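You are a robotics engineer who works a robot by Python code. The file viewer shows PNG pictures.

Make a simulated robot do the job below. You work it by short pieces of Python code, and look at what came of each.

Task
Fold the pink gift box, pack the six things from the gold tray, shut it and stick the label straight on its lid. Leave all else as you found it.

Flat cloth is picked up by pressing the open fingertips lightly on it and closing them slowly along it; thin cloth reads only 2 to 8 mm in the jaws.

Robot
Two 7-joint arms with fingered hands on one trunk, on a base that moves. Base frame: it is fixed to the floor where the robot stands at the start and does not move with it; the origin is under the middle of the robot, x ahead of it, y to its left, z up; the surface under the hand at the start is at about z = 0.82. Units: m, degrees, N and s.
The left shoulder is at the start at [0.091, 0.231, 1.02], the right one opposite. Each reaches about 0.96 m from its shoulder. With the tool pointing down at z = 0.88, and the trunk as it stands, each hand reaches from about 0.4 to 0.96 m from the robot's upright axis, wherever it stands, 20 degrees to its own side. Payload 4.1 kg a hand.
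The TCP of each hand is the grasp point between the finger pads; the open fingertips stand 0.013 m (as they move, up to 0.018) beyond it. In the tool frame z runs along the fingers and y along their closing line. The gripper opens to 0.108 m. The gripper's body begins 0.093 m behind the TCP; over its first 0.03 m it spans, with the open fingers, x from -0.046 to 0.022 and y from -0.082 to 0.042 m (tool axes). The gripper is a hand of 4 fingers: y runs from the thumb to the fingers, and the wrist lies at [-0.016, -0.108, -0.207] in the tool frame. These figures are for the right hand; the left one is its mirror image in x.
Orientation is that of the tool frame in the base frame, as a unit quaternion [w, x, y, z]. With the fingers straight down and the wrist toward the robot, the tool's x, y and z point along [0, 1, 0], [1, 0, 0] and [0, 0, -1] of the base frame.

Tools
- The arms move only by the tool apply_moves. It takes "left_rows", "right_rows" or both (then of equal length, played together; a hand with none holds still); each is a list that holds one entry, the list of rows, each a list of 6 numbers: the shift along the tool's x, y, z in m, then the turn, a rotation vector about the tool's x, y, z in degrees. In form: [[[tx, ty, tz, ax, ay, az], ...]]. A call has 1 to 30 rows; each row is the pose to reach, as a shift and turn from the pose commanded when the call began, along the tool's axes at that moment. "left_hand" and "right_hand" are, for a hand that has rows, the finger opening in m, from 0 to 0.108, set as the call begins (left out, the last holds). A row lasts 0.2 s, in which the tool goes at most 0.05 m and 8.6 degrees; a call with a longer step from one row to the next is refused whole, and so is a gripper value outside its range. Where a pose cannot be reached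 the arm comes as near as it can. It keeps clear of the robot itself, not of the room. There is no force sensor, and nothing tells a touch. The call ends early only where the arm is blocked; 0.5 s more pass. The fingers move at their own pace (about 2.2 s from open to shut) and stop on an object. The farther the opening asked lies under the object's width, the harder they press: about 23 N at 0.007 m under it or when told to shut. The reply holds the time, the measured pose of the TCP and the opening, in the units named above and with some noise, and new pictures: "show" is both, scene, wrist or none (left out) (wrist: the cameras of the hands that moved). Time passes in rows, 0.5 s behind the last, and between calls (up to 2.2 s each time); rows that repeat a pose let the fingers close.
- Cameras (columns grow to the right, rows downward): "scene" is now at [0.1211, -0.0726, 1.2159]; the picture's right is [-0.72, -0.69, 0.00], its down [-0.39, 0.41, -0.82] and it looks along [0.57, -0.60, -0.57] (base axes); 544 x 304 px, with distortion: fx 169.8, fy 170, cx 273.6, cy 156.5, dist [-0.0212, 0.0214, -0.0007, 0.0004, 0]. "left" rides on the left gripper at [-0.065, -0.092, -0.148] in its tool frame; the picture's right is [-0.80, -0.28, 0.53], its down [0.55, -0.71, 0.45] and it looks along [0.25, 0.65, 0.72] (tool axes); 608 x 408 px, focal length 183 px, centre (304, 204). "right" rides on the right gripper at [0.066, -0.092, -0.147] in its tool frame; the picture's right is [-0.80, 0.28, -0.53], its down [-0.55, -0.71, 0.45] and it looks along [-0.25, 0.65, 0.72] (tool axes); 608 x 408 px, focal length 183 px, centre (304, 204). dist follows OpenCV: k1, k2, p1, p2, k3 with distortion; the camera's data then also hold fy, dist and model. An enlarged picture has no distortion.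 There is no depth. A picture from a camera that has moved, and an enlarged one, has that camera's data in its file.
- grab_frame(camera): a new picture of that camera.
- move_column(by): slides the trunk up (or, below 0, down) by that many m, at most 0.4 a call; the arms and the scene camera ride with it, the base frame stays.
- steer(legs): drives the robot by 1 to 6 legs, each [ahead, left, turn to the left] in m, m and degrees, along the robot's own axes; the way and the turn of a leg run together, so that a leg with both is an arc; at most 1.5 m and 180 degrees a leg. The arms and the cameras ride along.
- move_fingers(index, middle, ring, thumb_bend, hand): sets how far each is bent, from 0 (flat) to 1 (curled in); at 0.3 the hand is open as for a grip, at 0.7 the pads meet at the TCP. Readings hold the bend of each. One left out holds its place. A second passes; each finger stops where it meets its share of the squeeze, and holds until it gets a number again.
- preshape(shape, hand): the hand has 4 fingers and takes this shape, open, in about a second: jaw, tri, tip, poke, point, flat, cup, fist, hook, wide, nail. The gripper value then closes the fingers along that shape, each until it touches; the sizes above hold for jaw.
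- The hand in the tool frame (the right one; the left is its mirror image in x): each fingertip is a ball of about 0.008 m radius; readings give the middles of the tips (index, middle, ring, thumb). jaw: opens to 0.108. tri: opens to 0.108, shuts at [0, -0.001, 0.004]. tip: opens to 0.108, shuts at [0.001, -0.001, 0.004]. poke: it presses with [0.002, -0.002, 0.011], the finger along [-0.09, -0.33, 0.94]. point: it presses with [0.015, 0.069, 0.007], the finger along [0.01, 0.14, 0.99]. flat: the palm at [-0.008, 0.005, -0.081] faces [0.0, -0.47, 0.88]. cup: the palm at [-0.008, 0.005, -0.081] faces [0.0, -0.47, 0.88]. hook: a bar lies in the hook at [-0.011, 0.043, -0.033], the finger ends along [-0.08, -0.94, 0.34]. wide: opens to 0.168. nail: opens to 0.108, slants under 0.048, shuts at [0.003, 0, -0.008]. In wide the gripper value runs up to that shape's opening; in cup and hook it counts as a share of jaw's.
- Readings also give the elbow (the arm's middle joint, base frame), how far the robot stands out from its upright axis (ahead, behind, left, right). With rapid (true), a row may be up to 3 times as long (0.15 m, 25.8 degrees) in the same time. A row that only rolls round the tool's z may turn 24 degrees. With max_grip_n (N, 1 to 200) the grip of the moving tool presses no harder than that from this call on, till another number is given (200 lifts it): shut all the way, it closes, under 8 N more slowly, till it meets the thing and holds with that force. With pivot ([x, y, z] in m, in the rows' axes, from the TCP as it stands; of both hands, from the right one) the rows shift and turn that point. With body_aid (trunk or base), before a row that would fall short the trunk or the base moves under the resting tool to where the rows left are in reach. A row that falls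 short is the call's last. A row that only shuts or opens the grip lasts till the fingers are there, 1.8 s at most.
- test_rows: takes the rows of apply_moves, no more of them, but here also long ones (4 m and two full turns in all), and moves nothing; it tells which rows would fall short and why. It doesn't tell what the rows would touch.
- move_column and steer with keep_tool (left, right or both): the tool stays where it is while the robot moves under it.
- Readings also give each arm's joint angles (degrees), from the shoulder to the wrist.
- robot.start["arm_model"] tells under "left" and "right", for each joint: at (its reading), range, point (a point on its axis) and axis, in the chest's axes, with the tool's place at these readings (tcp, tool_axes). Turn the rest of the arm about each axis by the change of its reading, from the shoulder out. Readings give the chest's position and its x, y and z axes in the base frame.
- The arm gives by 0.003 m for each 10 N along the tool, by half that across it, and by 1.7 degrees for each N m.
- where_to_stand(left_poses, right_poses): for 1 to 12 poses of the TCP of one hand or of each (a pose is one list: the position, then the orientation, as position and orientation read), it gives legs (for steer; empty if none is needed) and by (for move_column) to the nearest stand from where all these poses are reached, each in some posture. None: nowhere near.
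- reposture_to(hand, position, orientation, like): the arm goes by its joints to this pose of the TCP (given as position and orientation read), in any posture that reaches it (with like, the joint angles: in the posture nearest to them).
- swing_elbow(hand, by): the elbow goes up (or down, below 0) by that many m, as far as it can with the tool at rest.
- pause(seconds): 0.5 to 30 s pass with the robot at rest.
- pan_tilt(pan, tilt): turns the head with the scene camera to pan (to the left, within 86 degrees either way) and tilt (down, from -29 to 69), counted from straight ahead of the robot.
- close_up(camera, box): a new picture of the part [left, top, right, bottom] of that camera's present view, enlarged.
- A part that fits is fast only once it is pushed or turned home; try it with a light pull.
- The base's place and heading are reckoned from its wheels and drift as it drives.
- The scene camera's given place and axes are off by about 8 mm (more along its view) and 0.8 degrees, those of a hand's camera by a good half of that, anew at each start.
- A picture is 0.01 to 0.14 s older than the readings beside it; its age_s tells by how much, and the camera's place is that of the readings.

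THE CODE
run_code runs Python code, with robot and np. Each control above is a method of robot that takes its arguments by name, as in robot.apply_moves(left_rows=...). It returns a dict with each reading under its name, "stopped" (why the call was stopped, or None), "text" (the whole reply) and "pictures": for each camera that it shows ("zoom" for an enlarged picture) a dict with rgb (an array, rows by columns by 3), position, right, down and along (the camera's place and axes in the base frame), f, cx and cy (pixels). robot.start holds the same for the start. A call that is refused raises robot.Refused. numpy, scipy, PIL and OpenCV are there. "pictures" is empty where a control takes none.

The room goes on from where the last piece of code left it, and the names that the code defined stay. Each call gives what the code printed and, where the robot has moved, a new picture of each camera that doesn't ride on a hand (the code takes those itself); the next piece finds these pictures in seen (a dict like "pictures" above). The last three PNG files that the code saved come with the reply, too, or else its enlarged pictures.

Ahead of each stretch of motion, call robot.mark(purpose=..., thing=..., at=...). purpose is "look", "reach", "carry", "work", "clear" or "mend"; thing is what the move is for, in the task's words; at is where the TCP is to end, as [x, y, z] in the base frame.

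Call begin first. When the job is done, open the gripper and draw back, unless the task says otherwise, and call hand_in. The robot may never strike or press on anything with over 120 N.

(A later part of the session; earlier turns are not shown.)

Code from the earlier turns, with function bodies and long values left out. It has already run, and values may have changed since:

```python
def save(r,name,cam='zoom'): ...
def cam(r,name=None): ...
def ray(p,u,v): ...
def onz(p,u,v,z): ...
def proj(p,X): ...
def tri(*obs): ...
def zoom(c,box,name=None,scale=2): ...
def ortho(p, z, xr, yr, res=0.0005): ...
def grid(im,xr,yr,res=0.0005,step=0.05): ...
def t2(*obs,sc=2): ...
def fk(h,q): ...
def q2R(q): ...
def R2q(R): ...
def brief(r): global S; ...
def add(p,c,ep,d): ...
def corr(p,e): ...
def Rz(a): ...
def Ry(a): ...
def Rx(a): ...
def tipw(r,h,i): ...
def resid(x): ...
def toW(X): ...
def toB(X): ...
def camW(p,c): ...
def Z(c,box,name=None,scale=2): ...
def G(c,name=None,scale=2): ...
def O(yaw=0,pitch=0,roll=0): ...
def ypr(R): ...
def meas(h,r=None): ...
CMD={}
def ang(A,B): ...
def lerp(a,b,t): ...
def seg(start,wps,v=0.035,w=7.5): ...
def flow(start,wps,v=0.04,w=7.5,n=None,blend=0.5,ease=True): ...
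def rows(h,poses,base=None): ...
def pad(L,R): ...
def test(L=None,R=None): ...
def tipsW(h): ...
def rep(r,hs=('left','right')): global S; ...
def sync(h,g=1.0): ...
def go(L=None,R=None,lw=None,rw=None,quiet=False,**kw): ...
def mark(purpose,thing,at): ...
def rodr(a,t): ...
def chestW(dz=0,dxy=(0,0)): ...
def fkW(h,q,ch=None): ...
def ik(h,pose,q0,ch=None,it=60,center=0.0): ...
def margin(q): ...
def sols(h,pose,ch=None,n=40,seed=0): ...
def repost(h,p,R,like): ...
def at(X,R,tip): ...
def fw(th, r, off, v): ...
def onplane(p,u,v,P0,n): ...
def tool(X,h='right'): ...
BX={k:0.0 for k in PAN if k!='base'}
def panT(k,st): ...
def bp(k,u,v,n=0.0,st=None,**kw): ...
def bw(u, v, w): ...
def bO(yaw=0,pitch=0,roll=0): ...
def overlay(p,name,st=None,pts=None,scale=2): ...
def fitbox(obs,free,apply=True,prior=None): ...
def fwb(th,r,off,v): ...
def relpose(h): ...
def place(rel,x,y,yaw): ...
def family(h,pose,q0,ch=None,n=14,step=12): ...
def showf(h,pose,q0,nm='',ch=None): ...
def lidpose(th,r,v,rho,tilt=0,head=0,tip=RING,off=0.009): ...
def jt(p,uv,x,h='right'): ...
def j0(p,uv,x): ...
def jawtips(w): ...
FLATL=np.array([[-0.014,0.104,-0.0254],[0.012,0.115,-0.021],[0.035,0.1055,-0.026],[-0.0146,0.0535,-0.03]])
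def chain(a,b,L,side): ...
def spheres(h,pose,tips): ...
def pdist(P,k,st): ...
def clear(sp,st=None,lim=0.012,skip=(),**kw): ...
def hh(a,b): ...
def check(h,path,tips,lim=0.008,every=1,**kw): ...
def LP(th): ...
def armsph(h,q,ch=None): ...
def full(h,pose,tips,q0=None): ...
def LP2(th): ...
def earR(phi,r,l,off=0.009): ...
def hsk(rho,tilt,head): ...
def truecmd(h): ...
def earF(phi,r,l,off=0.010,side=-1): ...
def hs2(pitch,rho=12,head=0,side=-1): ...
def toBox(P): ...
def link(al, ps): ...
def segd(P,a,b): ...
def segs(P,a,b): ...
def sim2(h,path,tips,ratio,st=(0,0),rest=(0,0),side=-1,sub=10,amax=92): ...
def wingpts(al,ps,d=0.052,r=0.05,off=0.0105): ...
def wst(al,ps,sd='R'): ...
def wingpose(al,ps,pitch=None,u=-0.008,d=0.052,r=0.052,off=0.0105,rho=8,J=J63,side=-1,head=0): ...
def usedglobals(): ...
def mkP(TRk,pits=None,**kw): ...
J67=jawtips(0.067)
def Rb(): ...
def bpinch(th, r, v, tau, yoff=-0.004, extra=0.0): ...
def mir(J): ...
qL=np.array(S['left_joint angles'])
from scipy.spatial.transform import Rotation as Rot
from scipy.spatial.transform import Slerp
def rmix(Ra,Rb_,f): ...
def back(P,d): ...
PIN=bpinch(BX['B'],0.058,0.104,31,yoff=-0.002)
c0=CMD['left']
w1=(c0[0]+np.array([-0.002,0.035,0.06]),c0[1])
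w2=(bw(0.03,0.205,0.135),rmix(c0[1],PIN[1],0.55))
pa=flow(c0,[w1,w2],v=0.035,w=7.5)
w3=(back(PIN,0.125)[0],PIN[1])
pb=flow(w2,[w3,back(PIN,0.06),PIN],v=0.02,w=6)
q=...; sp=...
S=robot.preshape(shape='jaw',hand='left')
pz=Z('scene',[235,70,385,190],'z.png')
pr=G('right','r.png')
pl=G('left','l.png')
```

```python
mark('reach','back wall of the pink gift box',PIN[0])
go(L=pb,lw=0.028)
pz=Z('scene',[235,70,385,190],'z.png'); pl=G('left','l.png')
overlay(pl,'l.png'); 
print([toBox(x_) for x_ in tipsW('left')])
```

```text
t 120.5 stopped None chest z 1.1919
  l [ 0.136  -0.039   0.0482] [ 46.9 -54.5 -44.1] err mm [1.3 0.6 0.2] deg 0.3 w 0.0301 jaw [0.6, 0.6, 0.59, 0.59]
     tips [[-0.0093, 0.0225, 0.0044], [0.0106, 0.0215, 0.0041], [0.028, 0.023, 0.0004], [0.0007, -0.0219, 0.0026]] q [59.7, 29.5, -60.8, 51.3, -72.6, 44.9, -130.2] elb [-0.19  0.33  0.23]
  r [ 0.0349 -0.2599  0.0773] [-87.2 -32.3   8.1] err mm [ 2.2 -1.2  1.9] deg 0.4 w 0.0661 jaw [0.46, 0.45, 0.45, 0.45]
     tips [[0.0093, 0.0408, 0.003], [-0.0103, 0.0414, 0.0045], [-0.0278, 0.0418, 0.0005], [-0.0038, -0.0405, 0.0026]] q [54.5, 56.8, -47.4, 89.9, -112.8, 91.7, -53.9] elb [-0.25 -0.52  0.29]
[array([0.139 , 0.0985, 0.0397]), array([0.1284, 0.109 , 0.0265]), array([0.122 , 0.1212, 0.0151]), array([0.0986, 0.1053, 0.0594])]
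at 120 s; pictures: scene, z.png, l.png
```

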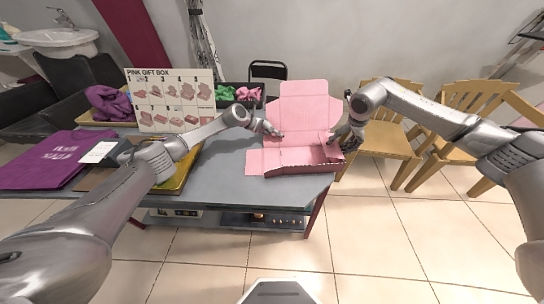

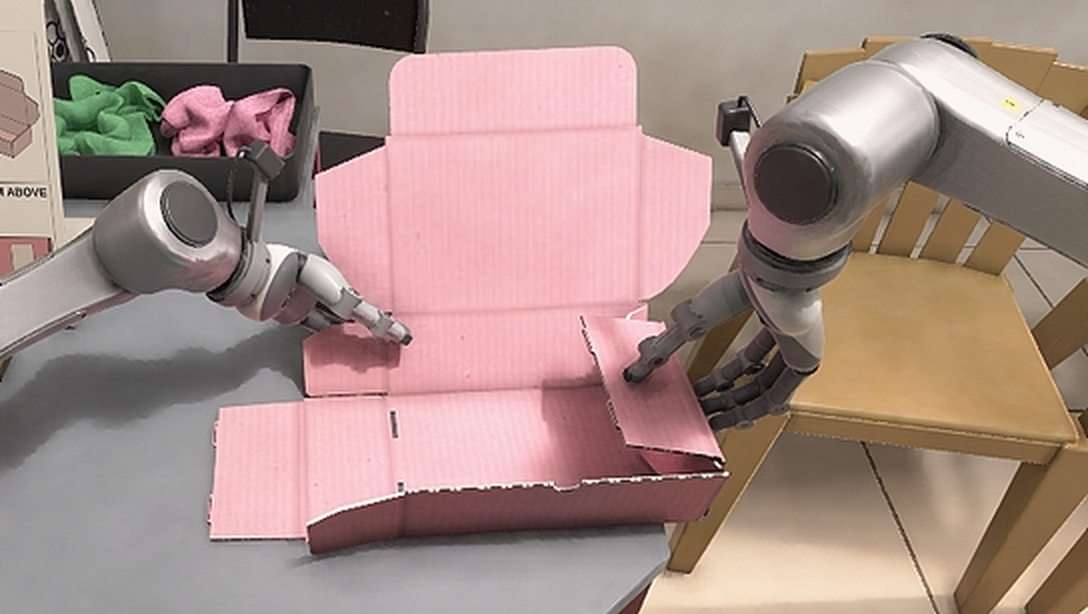

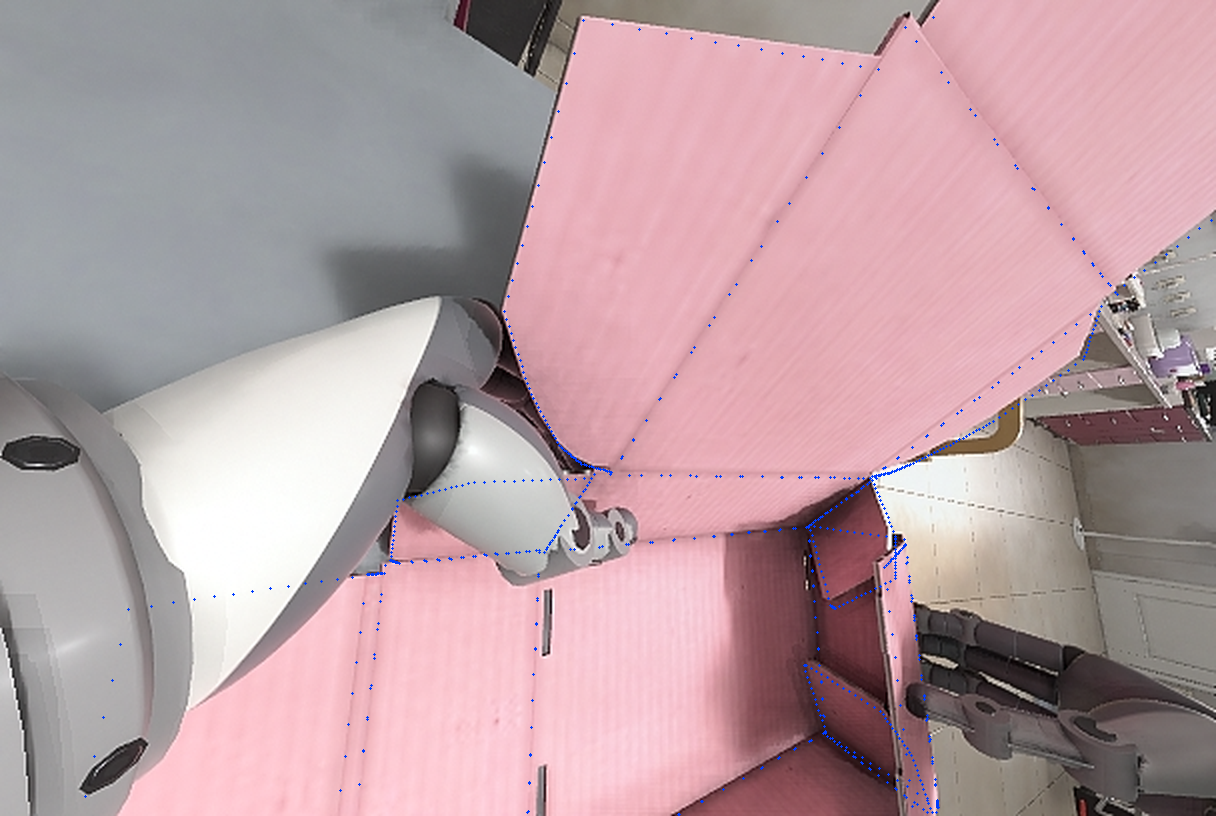

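```python
qR=np.array(S['right_joint angles'])
sp,q,err=full('right',CMD['right'],J67,qR)
print(clear(sp,lim=0.03,B=90,lid=0,eBR=95))
print(clear(sp,lim=0.03,B=90,lid=8,eBR=95))
print('cam',toBox(CMD['right'][0]+CMD['right'][1]@np.array([0.066,-0.092,-0.147])))
print(type(sp), len(sp), sp[-1] if isinstance(sp,list) else '')
print([s_ for s_ in sp if 'cam' in str(s_[0]) or 'cam' in str(s_[-1])])
```

```text
lid~cam(in)27 tuck~cam(in)11 eFR~t3(in)27 eBR~i8(out)14 sR~m8(out)9 tR~i8(in)23 iR~t3(out)-5
lid~cam(in)17 tuck~cam(in)-16 dR~cam(in)25 eFR~t3(in)27 eBR~i8(out)14 sR~m8(out)9 tR~i8(in)23 iR~t3(out)-5
cam [ 0.0443 -0.1072  0.2563]
<class 'list'> 60 ('fa7', array([-0.2492, -0.4961,  0.2757]), 0.045)
[('cam', array([ 0.0763, -0.255 ,  0.2673]), 0.022)]
at 120 s; pictures: none, as the robot has not moved
```

```python
arcB=[bpinch(th_,0.058-dr_,0.104,31,yoff=-0.002-dy_) for th_,dr_,dy_ in ((56,0.0012,0.0005),(60,0.002,0.001),(65,0.0025,0.001),(70,0.0028,0.001),(75,0.003,0.001),(80,0.003,0.001),(84,0.003,0.001),(87,0.003,0.001),(88,0.003,0.001))]
pa=[PIN,PIN]+arcB
t=test(L=pa)
if 'short' not in t['text']:
    mark('work','back wall of the pink gift box',pa[-1][0])
    go(L=pa,lw=0.0)
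    pz=Z('scene',[235,60,385,190],'z.png'); pr=G('right','r.png'); pl=G('left','l.png')
```

```text
every row is in reach
left fingertips at the last pose, as now bent (base frame): [[0.664, -0.649, 0.882], [0.665, -0.639, 0.866], [0.667, -0.627, 0.853], [0.621, -0.638, 0.876]]
t 124.8 stopped None chest z 1.1919
  l [ 0.1049 -0.0401  0.0595] [  5.7  -3.4 -59.2] err mm [1.8 1.1 2.1] deg 0.4 w 0.0 jaw [0.7, 0.71, 0.72, 0.69]
     tips [[-0.0073, 0.0051, 0.0049], [0.0103, 0.0031, 0.0041], [0.0265, 0.0011, 0.0004], [-0.001, -0.0085, 0.0029]] q [54.6, 39.1, -64.2, 76.2, -106.2, 14.5, -114.7] elb [-0.21  0.39  0.22]
  r [ 0.0353 -0.2579  0.0747] [-87.5 -32.1   8. ] err mm [ 2.6  0.8 -0.7] deg 0.1 w 0.066 jaw [0.46, 0.45, 0.45, 0.45]
     tips [[0.0093, 0.0408, 0.003], [-0.0103, 0.0414, 0.0045], [-0.0278, 0.0418, 0.0005], [-0.0038, -0.0405, 0.0026]] q [54.4, 56.7, -47.5, 89.7, -112.9, 91.8, -53.9] elb [-0.25 -0.51  0.29]
at 125 s; pictures: scene, z.png, r.png, l.png
```

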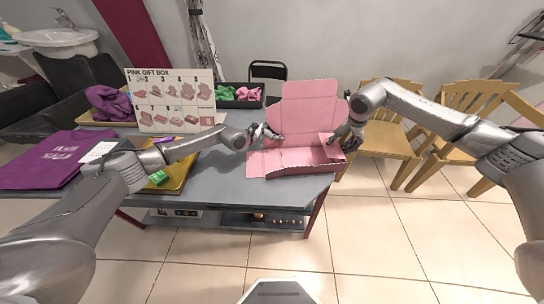

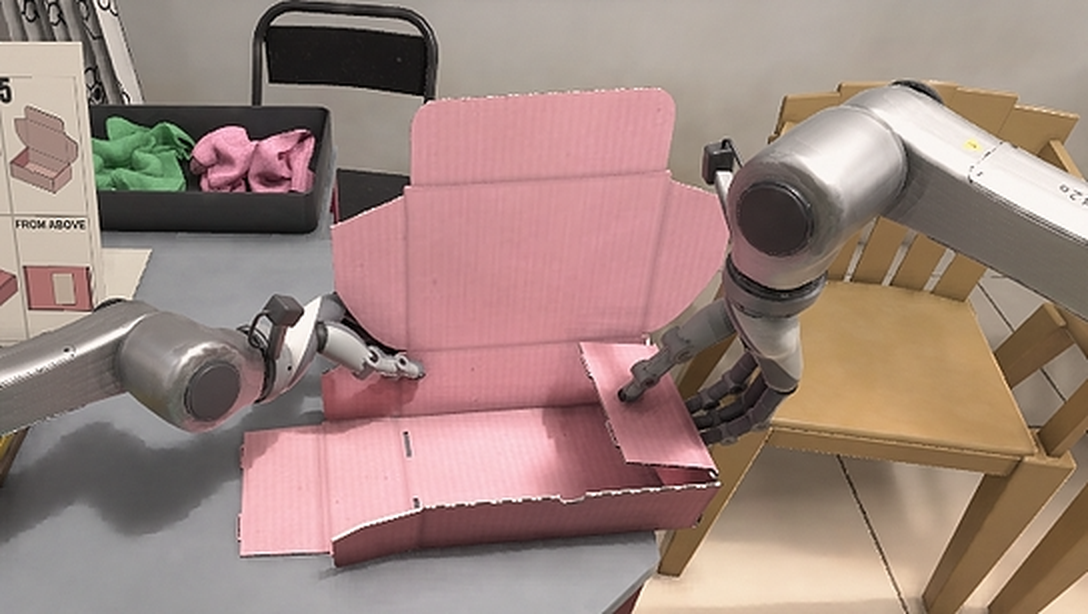

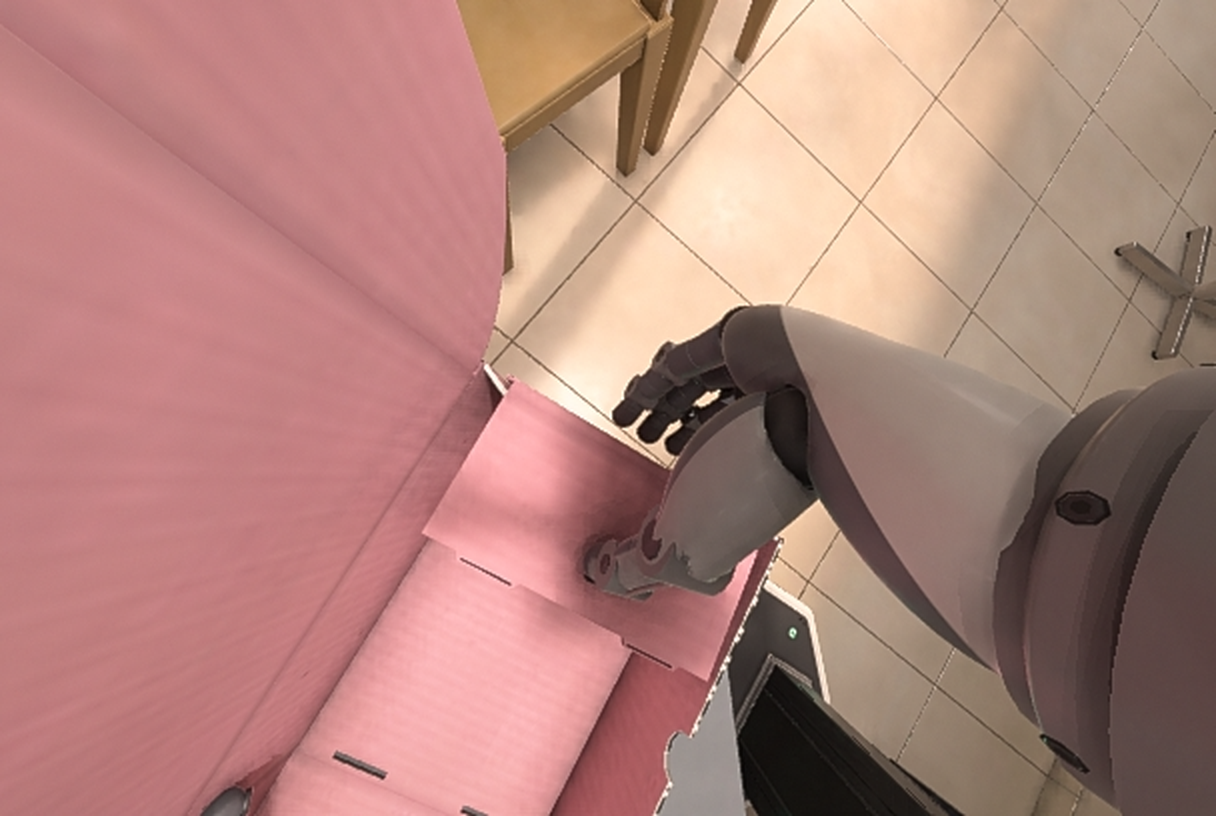

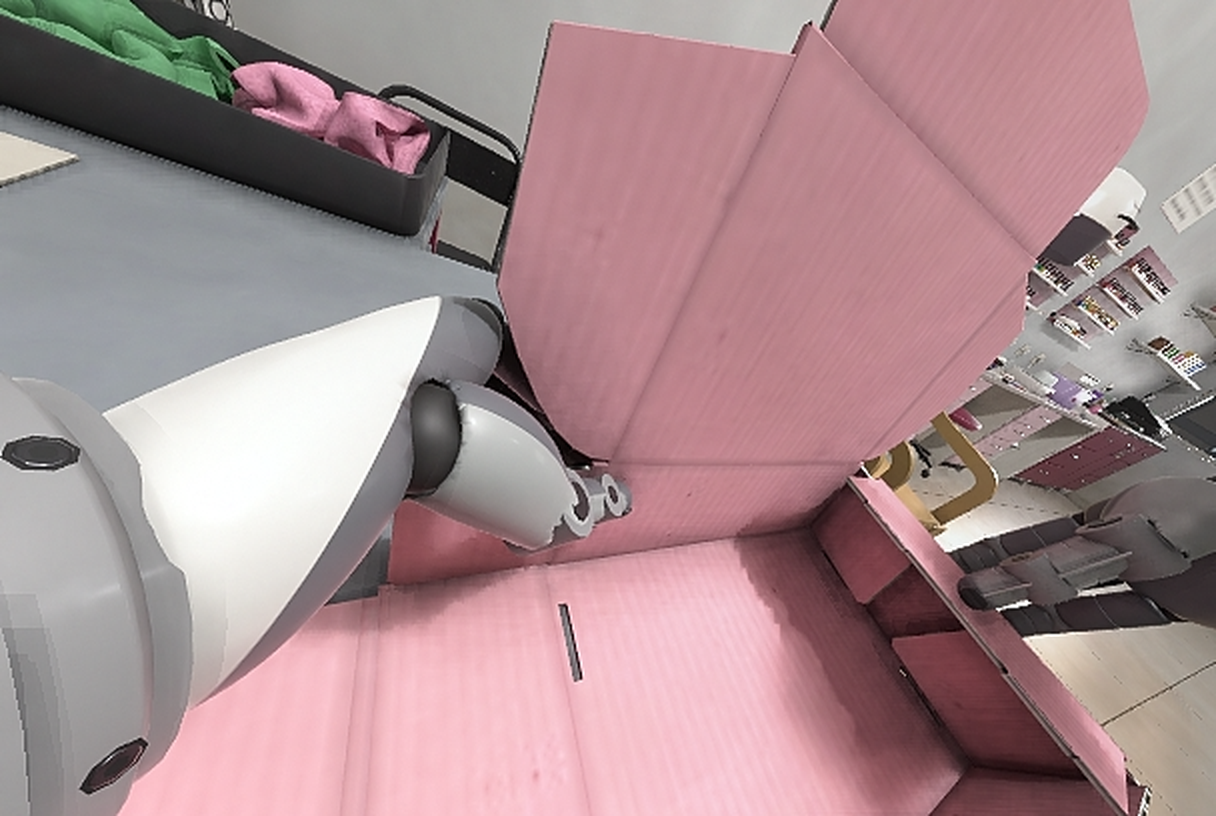

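```python
BX.update(B=80,eBR=100,eFR=105)
obs=[(pl,'base',0.0795,-0.124,812,527),(pl,'base',0.0795,0.124,548,565),(pl,'base',-0.0795,-0.124,968,767),(pl,'dL',0.2796,0.177,553,22),(pl,'lid',0.308,0.113,808,22),(pl,'lid',0.308,-0.113,1035,261),(pl,'B',0.153,-0.121,863,461),(pl,'iR',0.0736,-0.2755,850,478),(pl,'eBR',0.085,-0.196,862,601),(pl,'eFR',-0.085,-0.196,893,640),
 (pr,'iR',0.0736,-0.2755,423,531),(pr,'iR',-0.0736,-0.2755,706,681),(pr,'sR',0.0805,-0.198,513,376),(pr,'B',0.153,-0.121,483,361),(pr,'F',-0.1525,-0.121,780,540),
 (pz,'iL',-0.0736,0.2755,240,556),(pz,'iL',0.0736,0.2755,246,431),(pz,'F',-0.1525,0.121,420,508),(pz,'F',-0.1525,-0.121,720,482),(pz,'iR',0.0736,-0.2755,580,342),(pz,'iR',-0.0736,-0.2755,627,462),(pz,'lid',0.308,0.113,407,185),(pz,'lid',0.308,-0.113,669,171)]
r_fit=fitbox(obs,['F','B','lid','eFR','eBR','sR','tR','iR','x','y','yaw'],apply=True)
print({k:round(float(v),4) for k,v in BX.items()})
overlay(pr,'r.png'); overlay(pl,'l.png'); overlay(pz,'z.png')
print([toBox(x_) for x_ in tipsW('right')]);print([toBox(x_) for x_ in tipsW('left')])
```

```text
{'F': np.float64(82.5), 'B': np.float64(76.6), 'lid': np.float64(0.4), 'eFR': np.float64(102.3), 'eBR': np.float64(115.3), 'sR': np.float64(91.5), 'tR': np.float64(77.3), 'iR': np.float64(0.5), 'x': np.float64(0.0211), 'y': np.float64(-0.1555), 'yaw': np.float64(4.2)} res mm [1.6 2.2 1.5 2.  3.6 3.3 2.9 0.2 2.  2.  2.4 1.1 3.6 3.5 1.4 0.2 1.8 2.1 2.7 2.9 1.8 1.6 3. ]
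{'F': 82.5391, 'B': 76.6053, 'lid': 0.4269, 'tuck': 0.0, 'dL': 0.0, 'eFL': -11.0293, 'eBL': 0.0, 'sL': 0.0, 'tL': 0.0, 'iL': 0.0, 'dR': 0.0, 'eFR': 102.3186, 'eBR': 115.3486, 'sR': 91.4507, 'tR': 77.2816, 'iR': 0.508, 'x': 0.0211, 'y': -0.1555, 'yaw': 4.2317, 'z': 0.002, 'rx': 0.0, 'ry': 0.0}
[array([ 0.0182, -0.1365,  0.052 ]), array([-0.0009, -0.1357,  0.0477]), array([-0.0188, -0.1376,  0.0485]), array([ 0.0013, -0.0673,  0.0933])]
[array([0.0971, 0.1008, 0.0631]), array([0.0949, 0.1105, 0.0485]), array([0.0929, 0.122 , 0.0365]), array([0.0835, 0.106 , 0.0591])]
at 125 s; pictures: r.png, l.png, z.png
```

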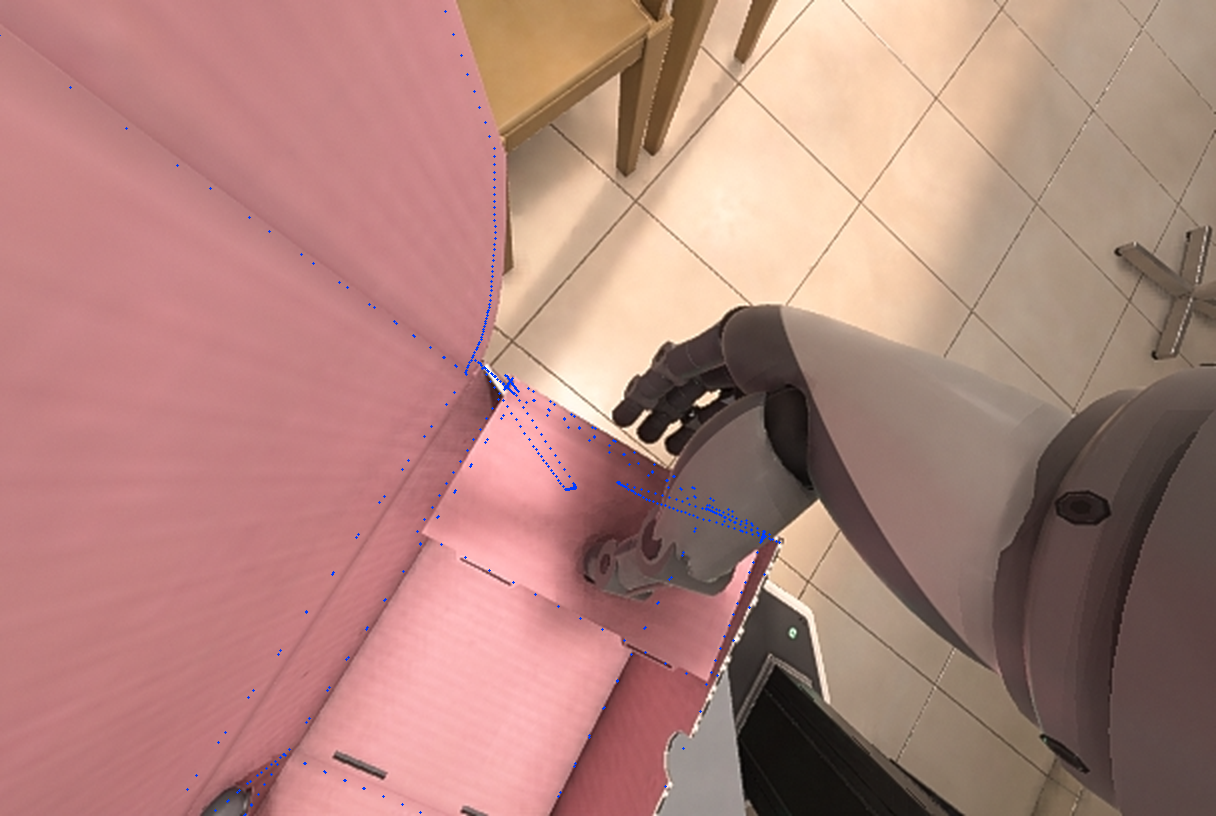

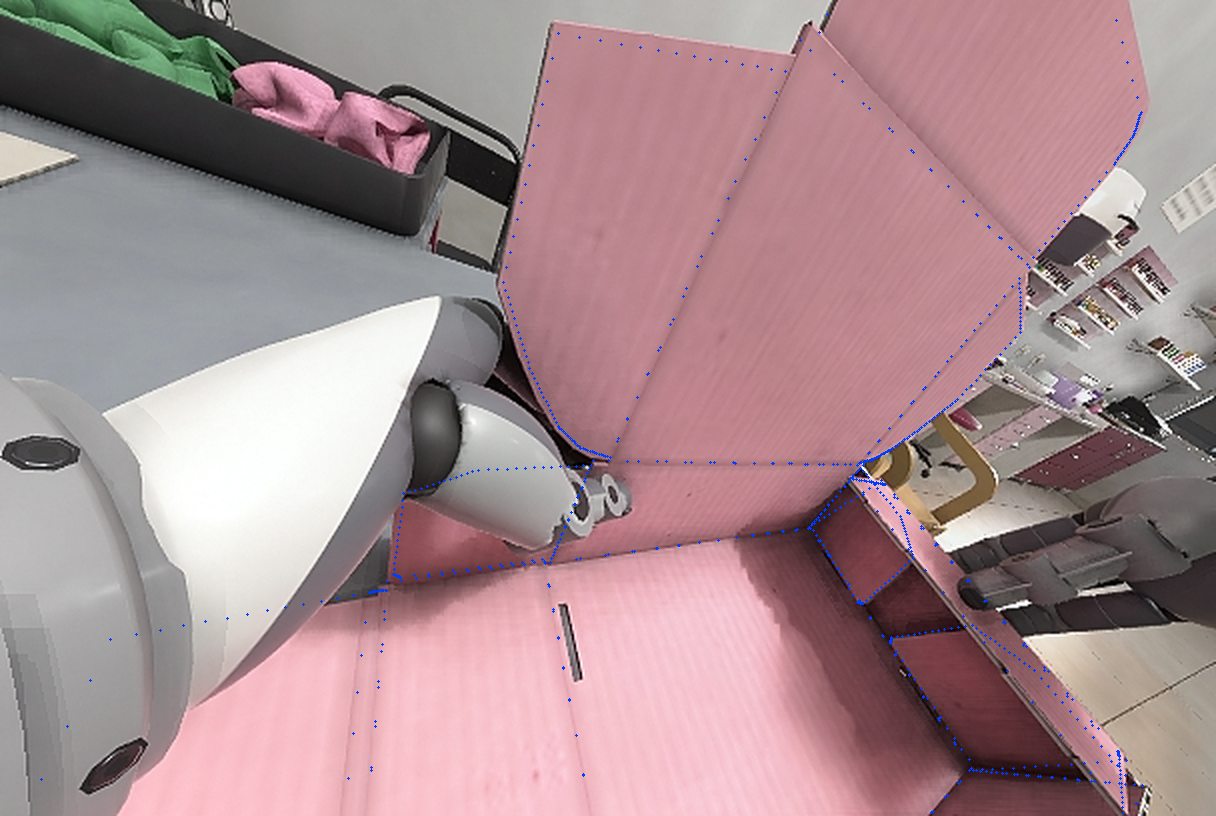

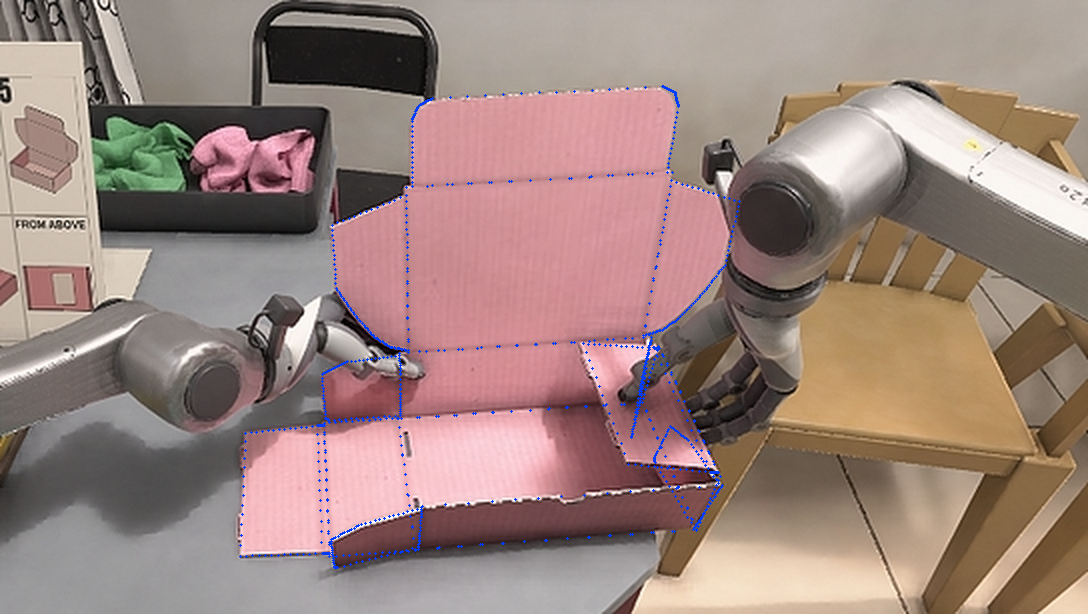

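```python
BX.update(x=0.0215,y=-0.1545,yaw=4.1)
def rollpose(s_t,w_t,op,u=-0.002,sf=0.1345,rho=8,side=-1,pitch=None):
    J=jawtips(op)
    if side>0: J=mir(J)
    sp_=J[1][1]-J[3][1]
    if pitch is None: pitch=-np.degrees(np.arccos(min(1,(sf-s_t)/sp_)))
    Rm=hs2(pitch,rho,0,side)
    return at(bw(u,side*s_t,w_t),Rm,J[3]),J,pitch
for ps in (80,90,100,110,120,130,140,150,160,170,180):
    print(ps,np.round(link(90,ps),4).tolist(),np.round(wingpts(90,ps,d=0.052)[0],4))
RL=[(0.0665,0.087,0.062),(0.0655,0.078,0.056),(0.066,0.069,0.056),(0.068,0.060,0.056),(0.072,0.051,0.049),(0.077,0.043,0.044),(0.083,0.036,0.038),(0.091,0.031,0.030),(0.099,0.027,0.021),(0.108,0.026,0.011)]
PP=[rollpose(*a_) for a_ in RL]
q=qR.copy()
for (P,J,pt_),a_ in zip(PP,RL):
    sp,q,err=full('right',P,J,q)
    print(a_,'pitch',round(pt_,1),'TCP',np.round(toBox(P[0]),4),'mid',np.round(toBox(P[0]+P[1]@J[1]),4),np.round(q),round(err,4),clear(sp,lim=0.015,B=88,lid=0,skip=('sR','tR','iR','eFR','eBR')))
try:
    print(sim2('right',[P for P,J,_ in PP],[J for P,J,_ in PP],0.5,st=(91,78)))
except Exception as e: print('ERR',e)
```

```text
80 [[0.124, 0.001], [0.124, 0.075], [0.1198, 0.08], [0.0489, 0.0925]] [0.0704 0.0993]
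90 [[0.124, 0.001], [0.124, 0.075], [0.1194, 0.0796], [0.0474, 0.0796]] [0.0674 0.0901]
100 [[0.124, 0.001], [0.124, 0.075], [0.119, 0.0792], [0.0481, 0.0667]] [0.066  0.0805]
110 [[0.124, 0.001], [0.124, 0.075], [0.1187, 0.0787], [0.051, 0.0541]] [0.0662 0.0708]
120 [[0.124, 0.001], [0.124, 0.075], [0.1184, 0.0782], [0.056, 0.0423]] [0.0681 0.0613]
130 [[0.124, 0.001], [0.124, 0.075], [0.1181, 0.0777], [0.063, 0.0315]] [0.0715 0.0524]
140 [[0.124, 0.001], [0.124, 0.075], [0.1179, 0.0772], [0.0716, 0.0221]] [0.0764 0.0441]
150 [[0.124, 0.001], [0.124, 0.075], [0.1177, 0.0767], [0.0817, 0.0143]] [0.0826 0.0369]
160 [[0.124, 0.001], [0.124, 0.075], [0.1176, 0.0761], [0.093, 0.0085]] [0.0899 0.0309]
170 [[0.124, 0.001], [0.124, 0.075], [0.1175, 0.0756], [0.105, 0.0047]] [0.0982 0.0262]
180 [[0.124, 0.001], [0.124, 0.075], [0.1175, 0.075], [0.1175, 0.003]] [0.107 0.023]
(0.0665, 0.087, 0.062) pitch -28.0 TCP [ 0.0037 -0.1019  0.0722] mid [-0.003  -0.134   0.0495] [  57.   55.  -50.   90. -116.   94.  -53.] 0.0 
(0.0655, 0.078, 0.056) pitch -13.6 TCP [ 0.0019 -0.1007  0.073 ] mid [-0.0061 -0.1343  0.0595] [  63.   51.  -57.   91. -124.  104.  -46.] 0.0002 
(0.066, 0.069, 0.056) pitch -15.2 TCP [ 0.002  -0.101   0.0631] mid [-0.0059 -0.1342  0.0486] [  62.   51.  -56.   91. -124.  102.  -47.] 0.0002 
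(0.068, 0.06, 0.056) pitch -20.5 TCP [ 0.0025 -0.1023  0.0509] mid [-0.005  -0.1341  0.0335] [  59.   53.  -54.   90. -121.   97.  -49.] 0.0 
(0.072, 0.051, 0.049) pitch -12.4 TCP [ 0.0012 -0.1039  0.0474] mid [-0.007  -0.1343  0.0354] [  61.   50.  -58.   90. -126.  103.  -46.] 0.0 
(0.077, 0.043, 0.044) pitch -12.9 TCP [ 0.0008 -0.1064  0.0397] mid [-0.0075 -0.1343  0.0279] [  61.   50.  -58.   90. -126.  102.  -46.] 0.0001 
(0.083, 0.036, 0.038) pitch -13.7 TCP [ 0.0003 -0.1095  0.0329] mid [-0.008  -0.1343  0.0215] [  60.   50.  -58.   90. -126.  101.  -47.] 0.0001 base~m8(in)14
(0.091, 0.031, 0.03) pitch -14.8 TCP [-0.0004 -0.1135  0.0283] mid [-0.0088 -0.1342  0.0174] [  59.   51.  -58.   90. -126.   99.  -47.] 0.0002 base~m8(in)10
(0.099, 0.027, 0.021) pitch -9.6 TCP [-0.0014 -0.1172  0.027 ] mid [-0.0102 -0.1343  0.0188] [  60.   50.  -60.   90. -129.  103.  -45.] 0.0 base~m8(in)12
(0.108, 0.026, 0.011) pitch -0.0 TCP [-0.0026 -0.121   0.0289] mid [-0.0117 -0.134   0.0236] [  63.   46.  -65.   89. -134.  109.  -43.] 0.0 
(92,90 t3 i0.69) (92,100 t3 i0.69) (92,109 t3 i0.70) (89,120 t3 i0.75) (88,130 t3 i0.76) (88,140 t3 i0.76) (87,149 i8 o0.32) (86,158 i8 o0.27) (86,168 t3 i0.74) (88,178 i8 o0.35)
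(np.float64(87.75), np.float64(178.5))
at 125 s; pictures: none, as the robot has not moved
```

```python
RL1=[(0.0665,0.090,0.0605,-29),(0.066,0.086,0.057,-24),(0.0655,0.081,0.055,-19),(0.0655,0.076,0.055,-15),(0.066,0.071,0.055,-14),(0.0668,0.066,0.055,-15),(0.068,0.061,0.055,-17),(0.069,0.058,0.055,-19)]
paR=[rollpose(s_,w_,op_,pitch=pt_)[0] for s_,w_,op_,pt_ in RL1]
for P,a_ in zip(paR,RL1): print(np.round(toBox(P[0]),4),np.round(toBox(P[0]+P[1]@jawtips(a_[2])[1]),4))
print('now',toBox(CMD['right'][0]))
cL=CMD['left']
dL_=Rb()@np.array([-0.0065,0,0])+np.array([0,0,-0.003])
RL_=Rot.from_rotvec(np.radians(-4)*(Rb()@np.array([0,1.,0]))).as_matrix()@cL[1]
endL=(cL[0]+dL_,RL_)
paL=[(cL[0]+np.array([dL_[0]*fa,dL_[1]*fa,dL_[2]*fb]),rmix(cL[1],RL_,fa)) for fa,fb in ((0.1,0.7),(0.4,1),(0.7,1),(0.9,1),(1,1),(1,1),(1,1),(1,1))]
print(ypr(cL[1]),ypr(RL_), Rb().T@RL_[:,1])
t=test(L=paL,R=paR)
if 'short' not in t['text']:
    mark('work','right inner wall of the pink gift box',paR[-1][0])
    go(L=paL,R=paR,rw=0.055)
    pz=Z('scene',[235,60,385,190],'z.png'); pr=G('right','r.png'); pl=G('left','l.png')
```

```text
[ 0.0036 -0.101   0.075 ] [-0.003 -0.132  0.052]
[ 0.0028 -0.1001  0.0747] [-0.0043 -0.1314  0.0552]
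[ 0.0022 -0.0996  0.073 ] [-0.0054 -0.1314  0.0566]
[ 0.0019 -0.1001  0.0703] [-0.006  -0.1329  0.0562]
[ 0.0018 -0.1007  0.0659] [-0.0062 -0.1337  0.0523]
[ 0.0019 -0.1014  0.0603] [-0.006  -0.1342  0.0462]
[ 0.0021 -0.1023  0.0541] [-0.0057 -0.1346  0.0389]
[ 0.0022 -0.1031  0.05  ] [-0.0054 -0.1349  0.0336]
now [ 0.0037 -0.1047  0.0754]
[  6.2  -3.9 -58.9] [ -0.4   3.9 -58.9] [ 0.9992 -0.0205  0.0349]
every row is in reach
left fingertips at the last pose, as now bent (base frame): [[0.64, -0.647, 0.878], [0.64, -0.637, 0.864], [0.64, -0.625, 0.851], [0.627, -0.64, 0.873]]
right fingertips at the last pose, as now bent (base frame): [[0.546, -0.88, 0.854], [0.527, -0.878, 0.851], [0.509, -0.879, 0.851], [0.536, -0.802, 0.879]]
t 126.8 stopped None chest z 1.1931
  l [ 0.0975 -0.0406  0.0595] [ -0.8   4.4 -59.2] err mm [0.8 1.1 5.1] deg 0.4 w 0.0 jaw [0.7, 0.71, 0.71, 0.69]
     tips [[-0.0091, 0.0054, 0.005], [0.0103, 0.0036, 0.0037], [0.0283, 0.0023, 0.0002], [-0.0006, -0.0082, 0.0021]] q [50.9, 38.5, -58.8, 79.2, -117.5, 15.5, -110.4] elb [-0.23  0.4   0.21]
  r [ 0.0328 -0.2556  0.0496] [-85.9 -19.1   8.1] err mm [ 1.7  1.6 -0.4] deg 0.1 w 0.0573 jaw [0.5, 0.49, 0.49, 0.49]
     tips [[0.0088, 0.0343, 0.0039], [-0.0095, 0.0361, 0.0038], [-0.0281, 0.0357, 0.0009], [-0.0039, -0.0385, 0.0024]] q [60.1, 53.2, -57.5, 90.5, -120.8, 96.7, -47.5] elb [-0.23 -0.49  0.3 ]
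at 127 s; pictures: scene, z.png, r.png, l.png
```

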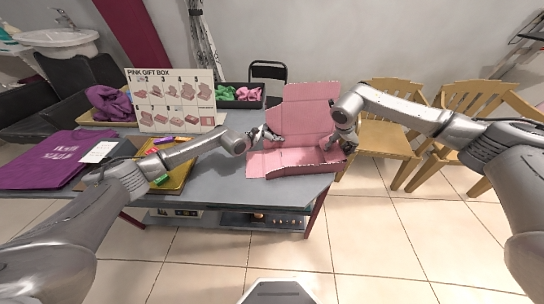

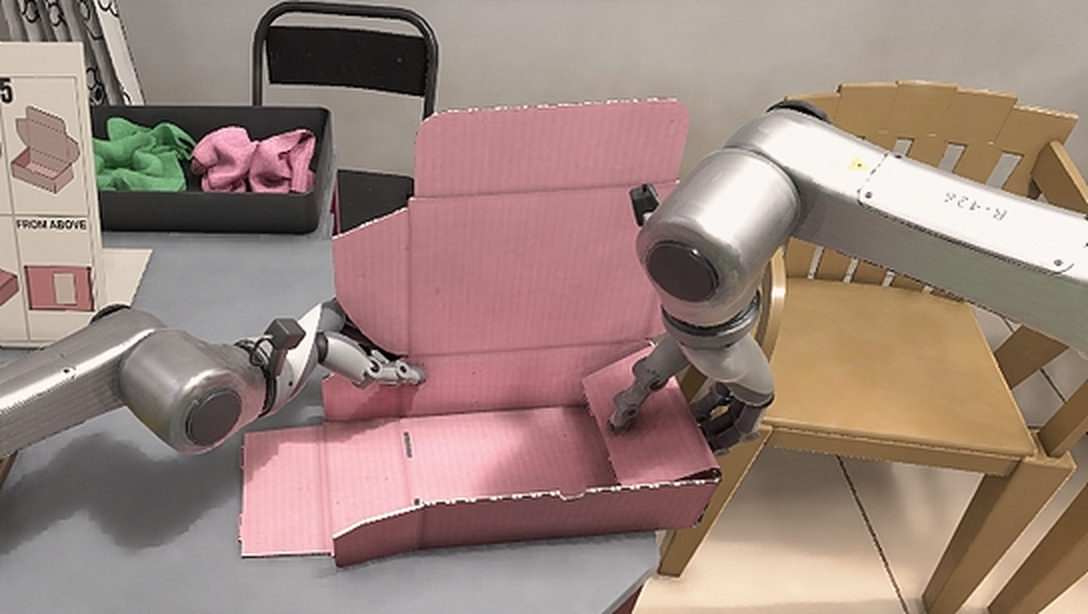

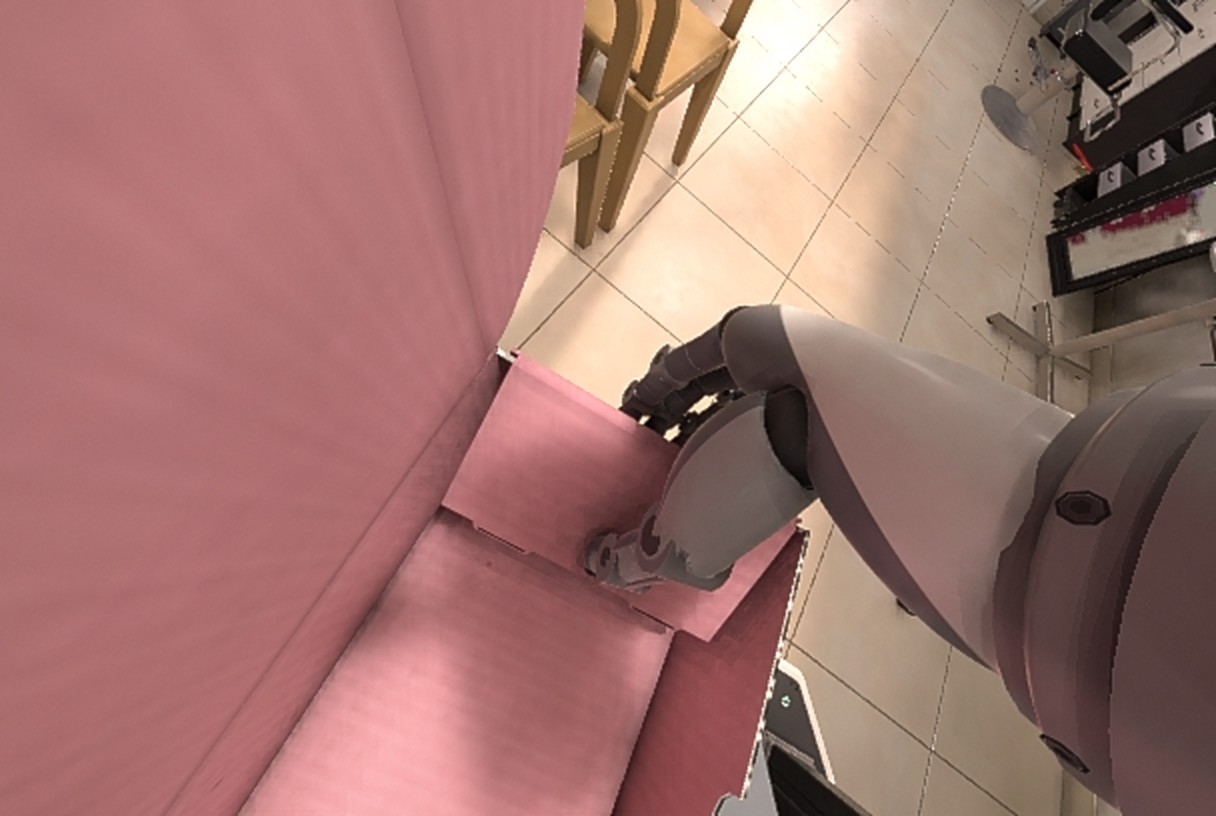

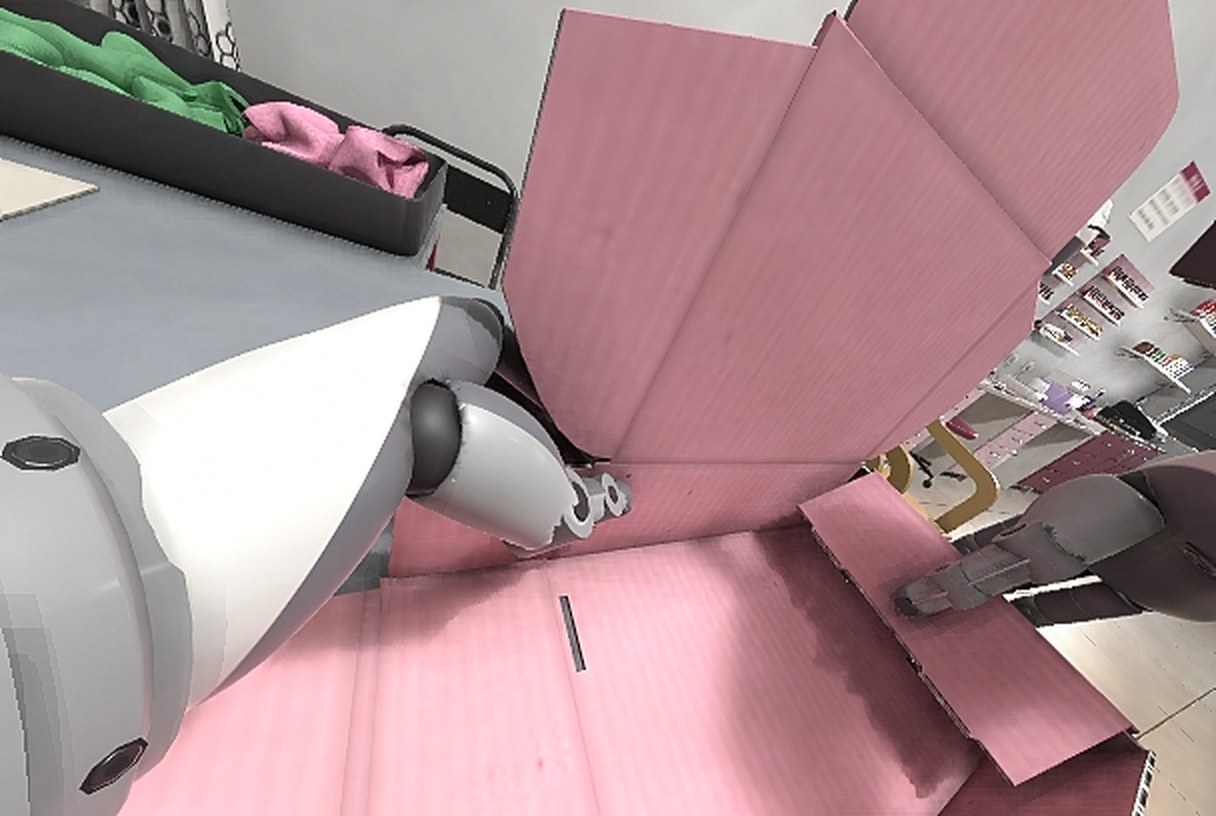

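```python
BX.update(B=84,eBR=95,eFR=95,tR=85,iR=35)
obs=[(pl,'base',0.0795,0.124,548,558),(pl,'dL',0.2796,0.177,565,10),(pl,'lid',0.308,0.113,833,11),(pl,'lid',0.308,-0.113,1050,263),(pl,'B',0.153,-0.121,865,462),(pl,'iR',0.0736,-0.2755,800,506),(pl,'iR',-0.0736,-0.2755,1016,783),(pl,'F',-0.1525,-0.121,1152,755),(pl,'sR',-0.0805,-0.198,1138,733),
 (pr,'iR',0.0736,-0.2755,443,505),(pr,'iR',-0.0736,-0.2755,708,641),(pr,'sR',0.0805,-0.198,517,352),(pr,'B',0.153,-0.121,498,348),(pr,'F',-0.1525,-0.121,806,531),(pr,'sR',-0.0805,-0.198,799,522),
 (pz,'iL',-0.0736,0.2755,241,556),(pz,'iL',0.0736,0.2755,246,432),(pz,'F',-0.1525,0.121,421,507),(pz,'F',-0.1525,-0.121,720,479),(pz,'iR',0.0736,-0.2755,584,378),(pz,'lid',0.308,0.113,411,198)]
r_fit=fitbox(obs,['F','B','lid','sR','tR','iR','x','y','yaw'],apply=True)
print({k:round(float(v),4) for k,v in BX.items()})
overlay(pr,'r.png'); overlay(pl,'l.png')
print([toBox(x_) for x_ in tipsW('right')]);print([toBox(x_) for x_ in tipsW('left')])
```

```text
{'F': np.float64(84.8), 'B': np.float64(83.9), 'lid': np.float64(-1.3), 'sR': np.float64(90.7), 'tR': np.float64(61.2), 'iR': np.float64(56.6), 'x': np.float64(0.0201), 'y': np.float64(-0.1549), 'yaw': np.float64(4.4)} res mm [1.4 1.5 2.7 2.4 3.1 1.6 1.5 0.5 1.5 3.7 0.8 4.2 3.4 0.2 0.7 1.3 2.  2.7 2.6 1.8 1.9]
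{'F': 84.8277, 'B': 83.9058, 'lid': -1.2811, 'tuck': 0.0, 'dL': 0.0, 'eFL': -11.0293, 'eBL': 0.0, 'sL': 0.0, 'tL': 0.0, 'iL': 0.0, 'dR': 0.0, 'eFR': 95.0, 'eBR': 95.0, 'sR': 90.7334, 'tR': 61.2333, 'iR': 56.5711, 'x': 0.0201, 'y': -0.1549, 'yaw': 4.421, 'z': 0.002, 'rx': 0.0, 'ry': 0.0}
[array([ 0.0155, -0.1326,  0.0361]), array([-0.0025, -0.1342,  0.033 ]), array([-0.0214, -0.1347,  0.0332]), array([-0.0002, -0.0642,  0.0593])]
[array([0.0909, 0.0989, 0.065 ]), array([0.09  , 0.11  , 0.0489]), array([0.0895, 0.1222, 0.0352]), array([0.0777, 0.1061, 0.0586])]
at 127 s; pictures: r.png, l.png
```

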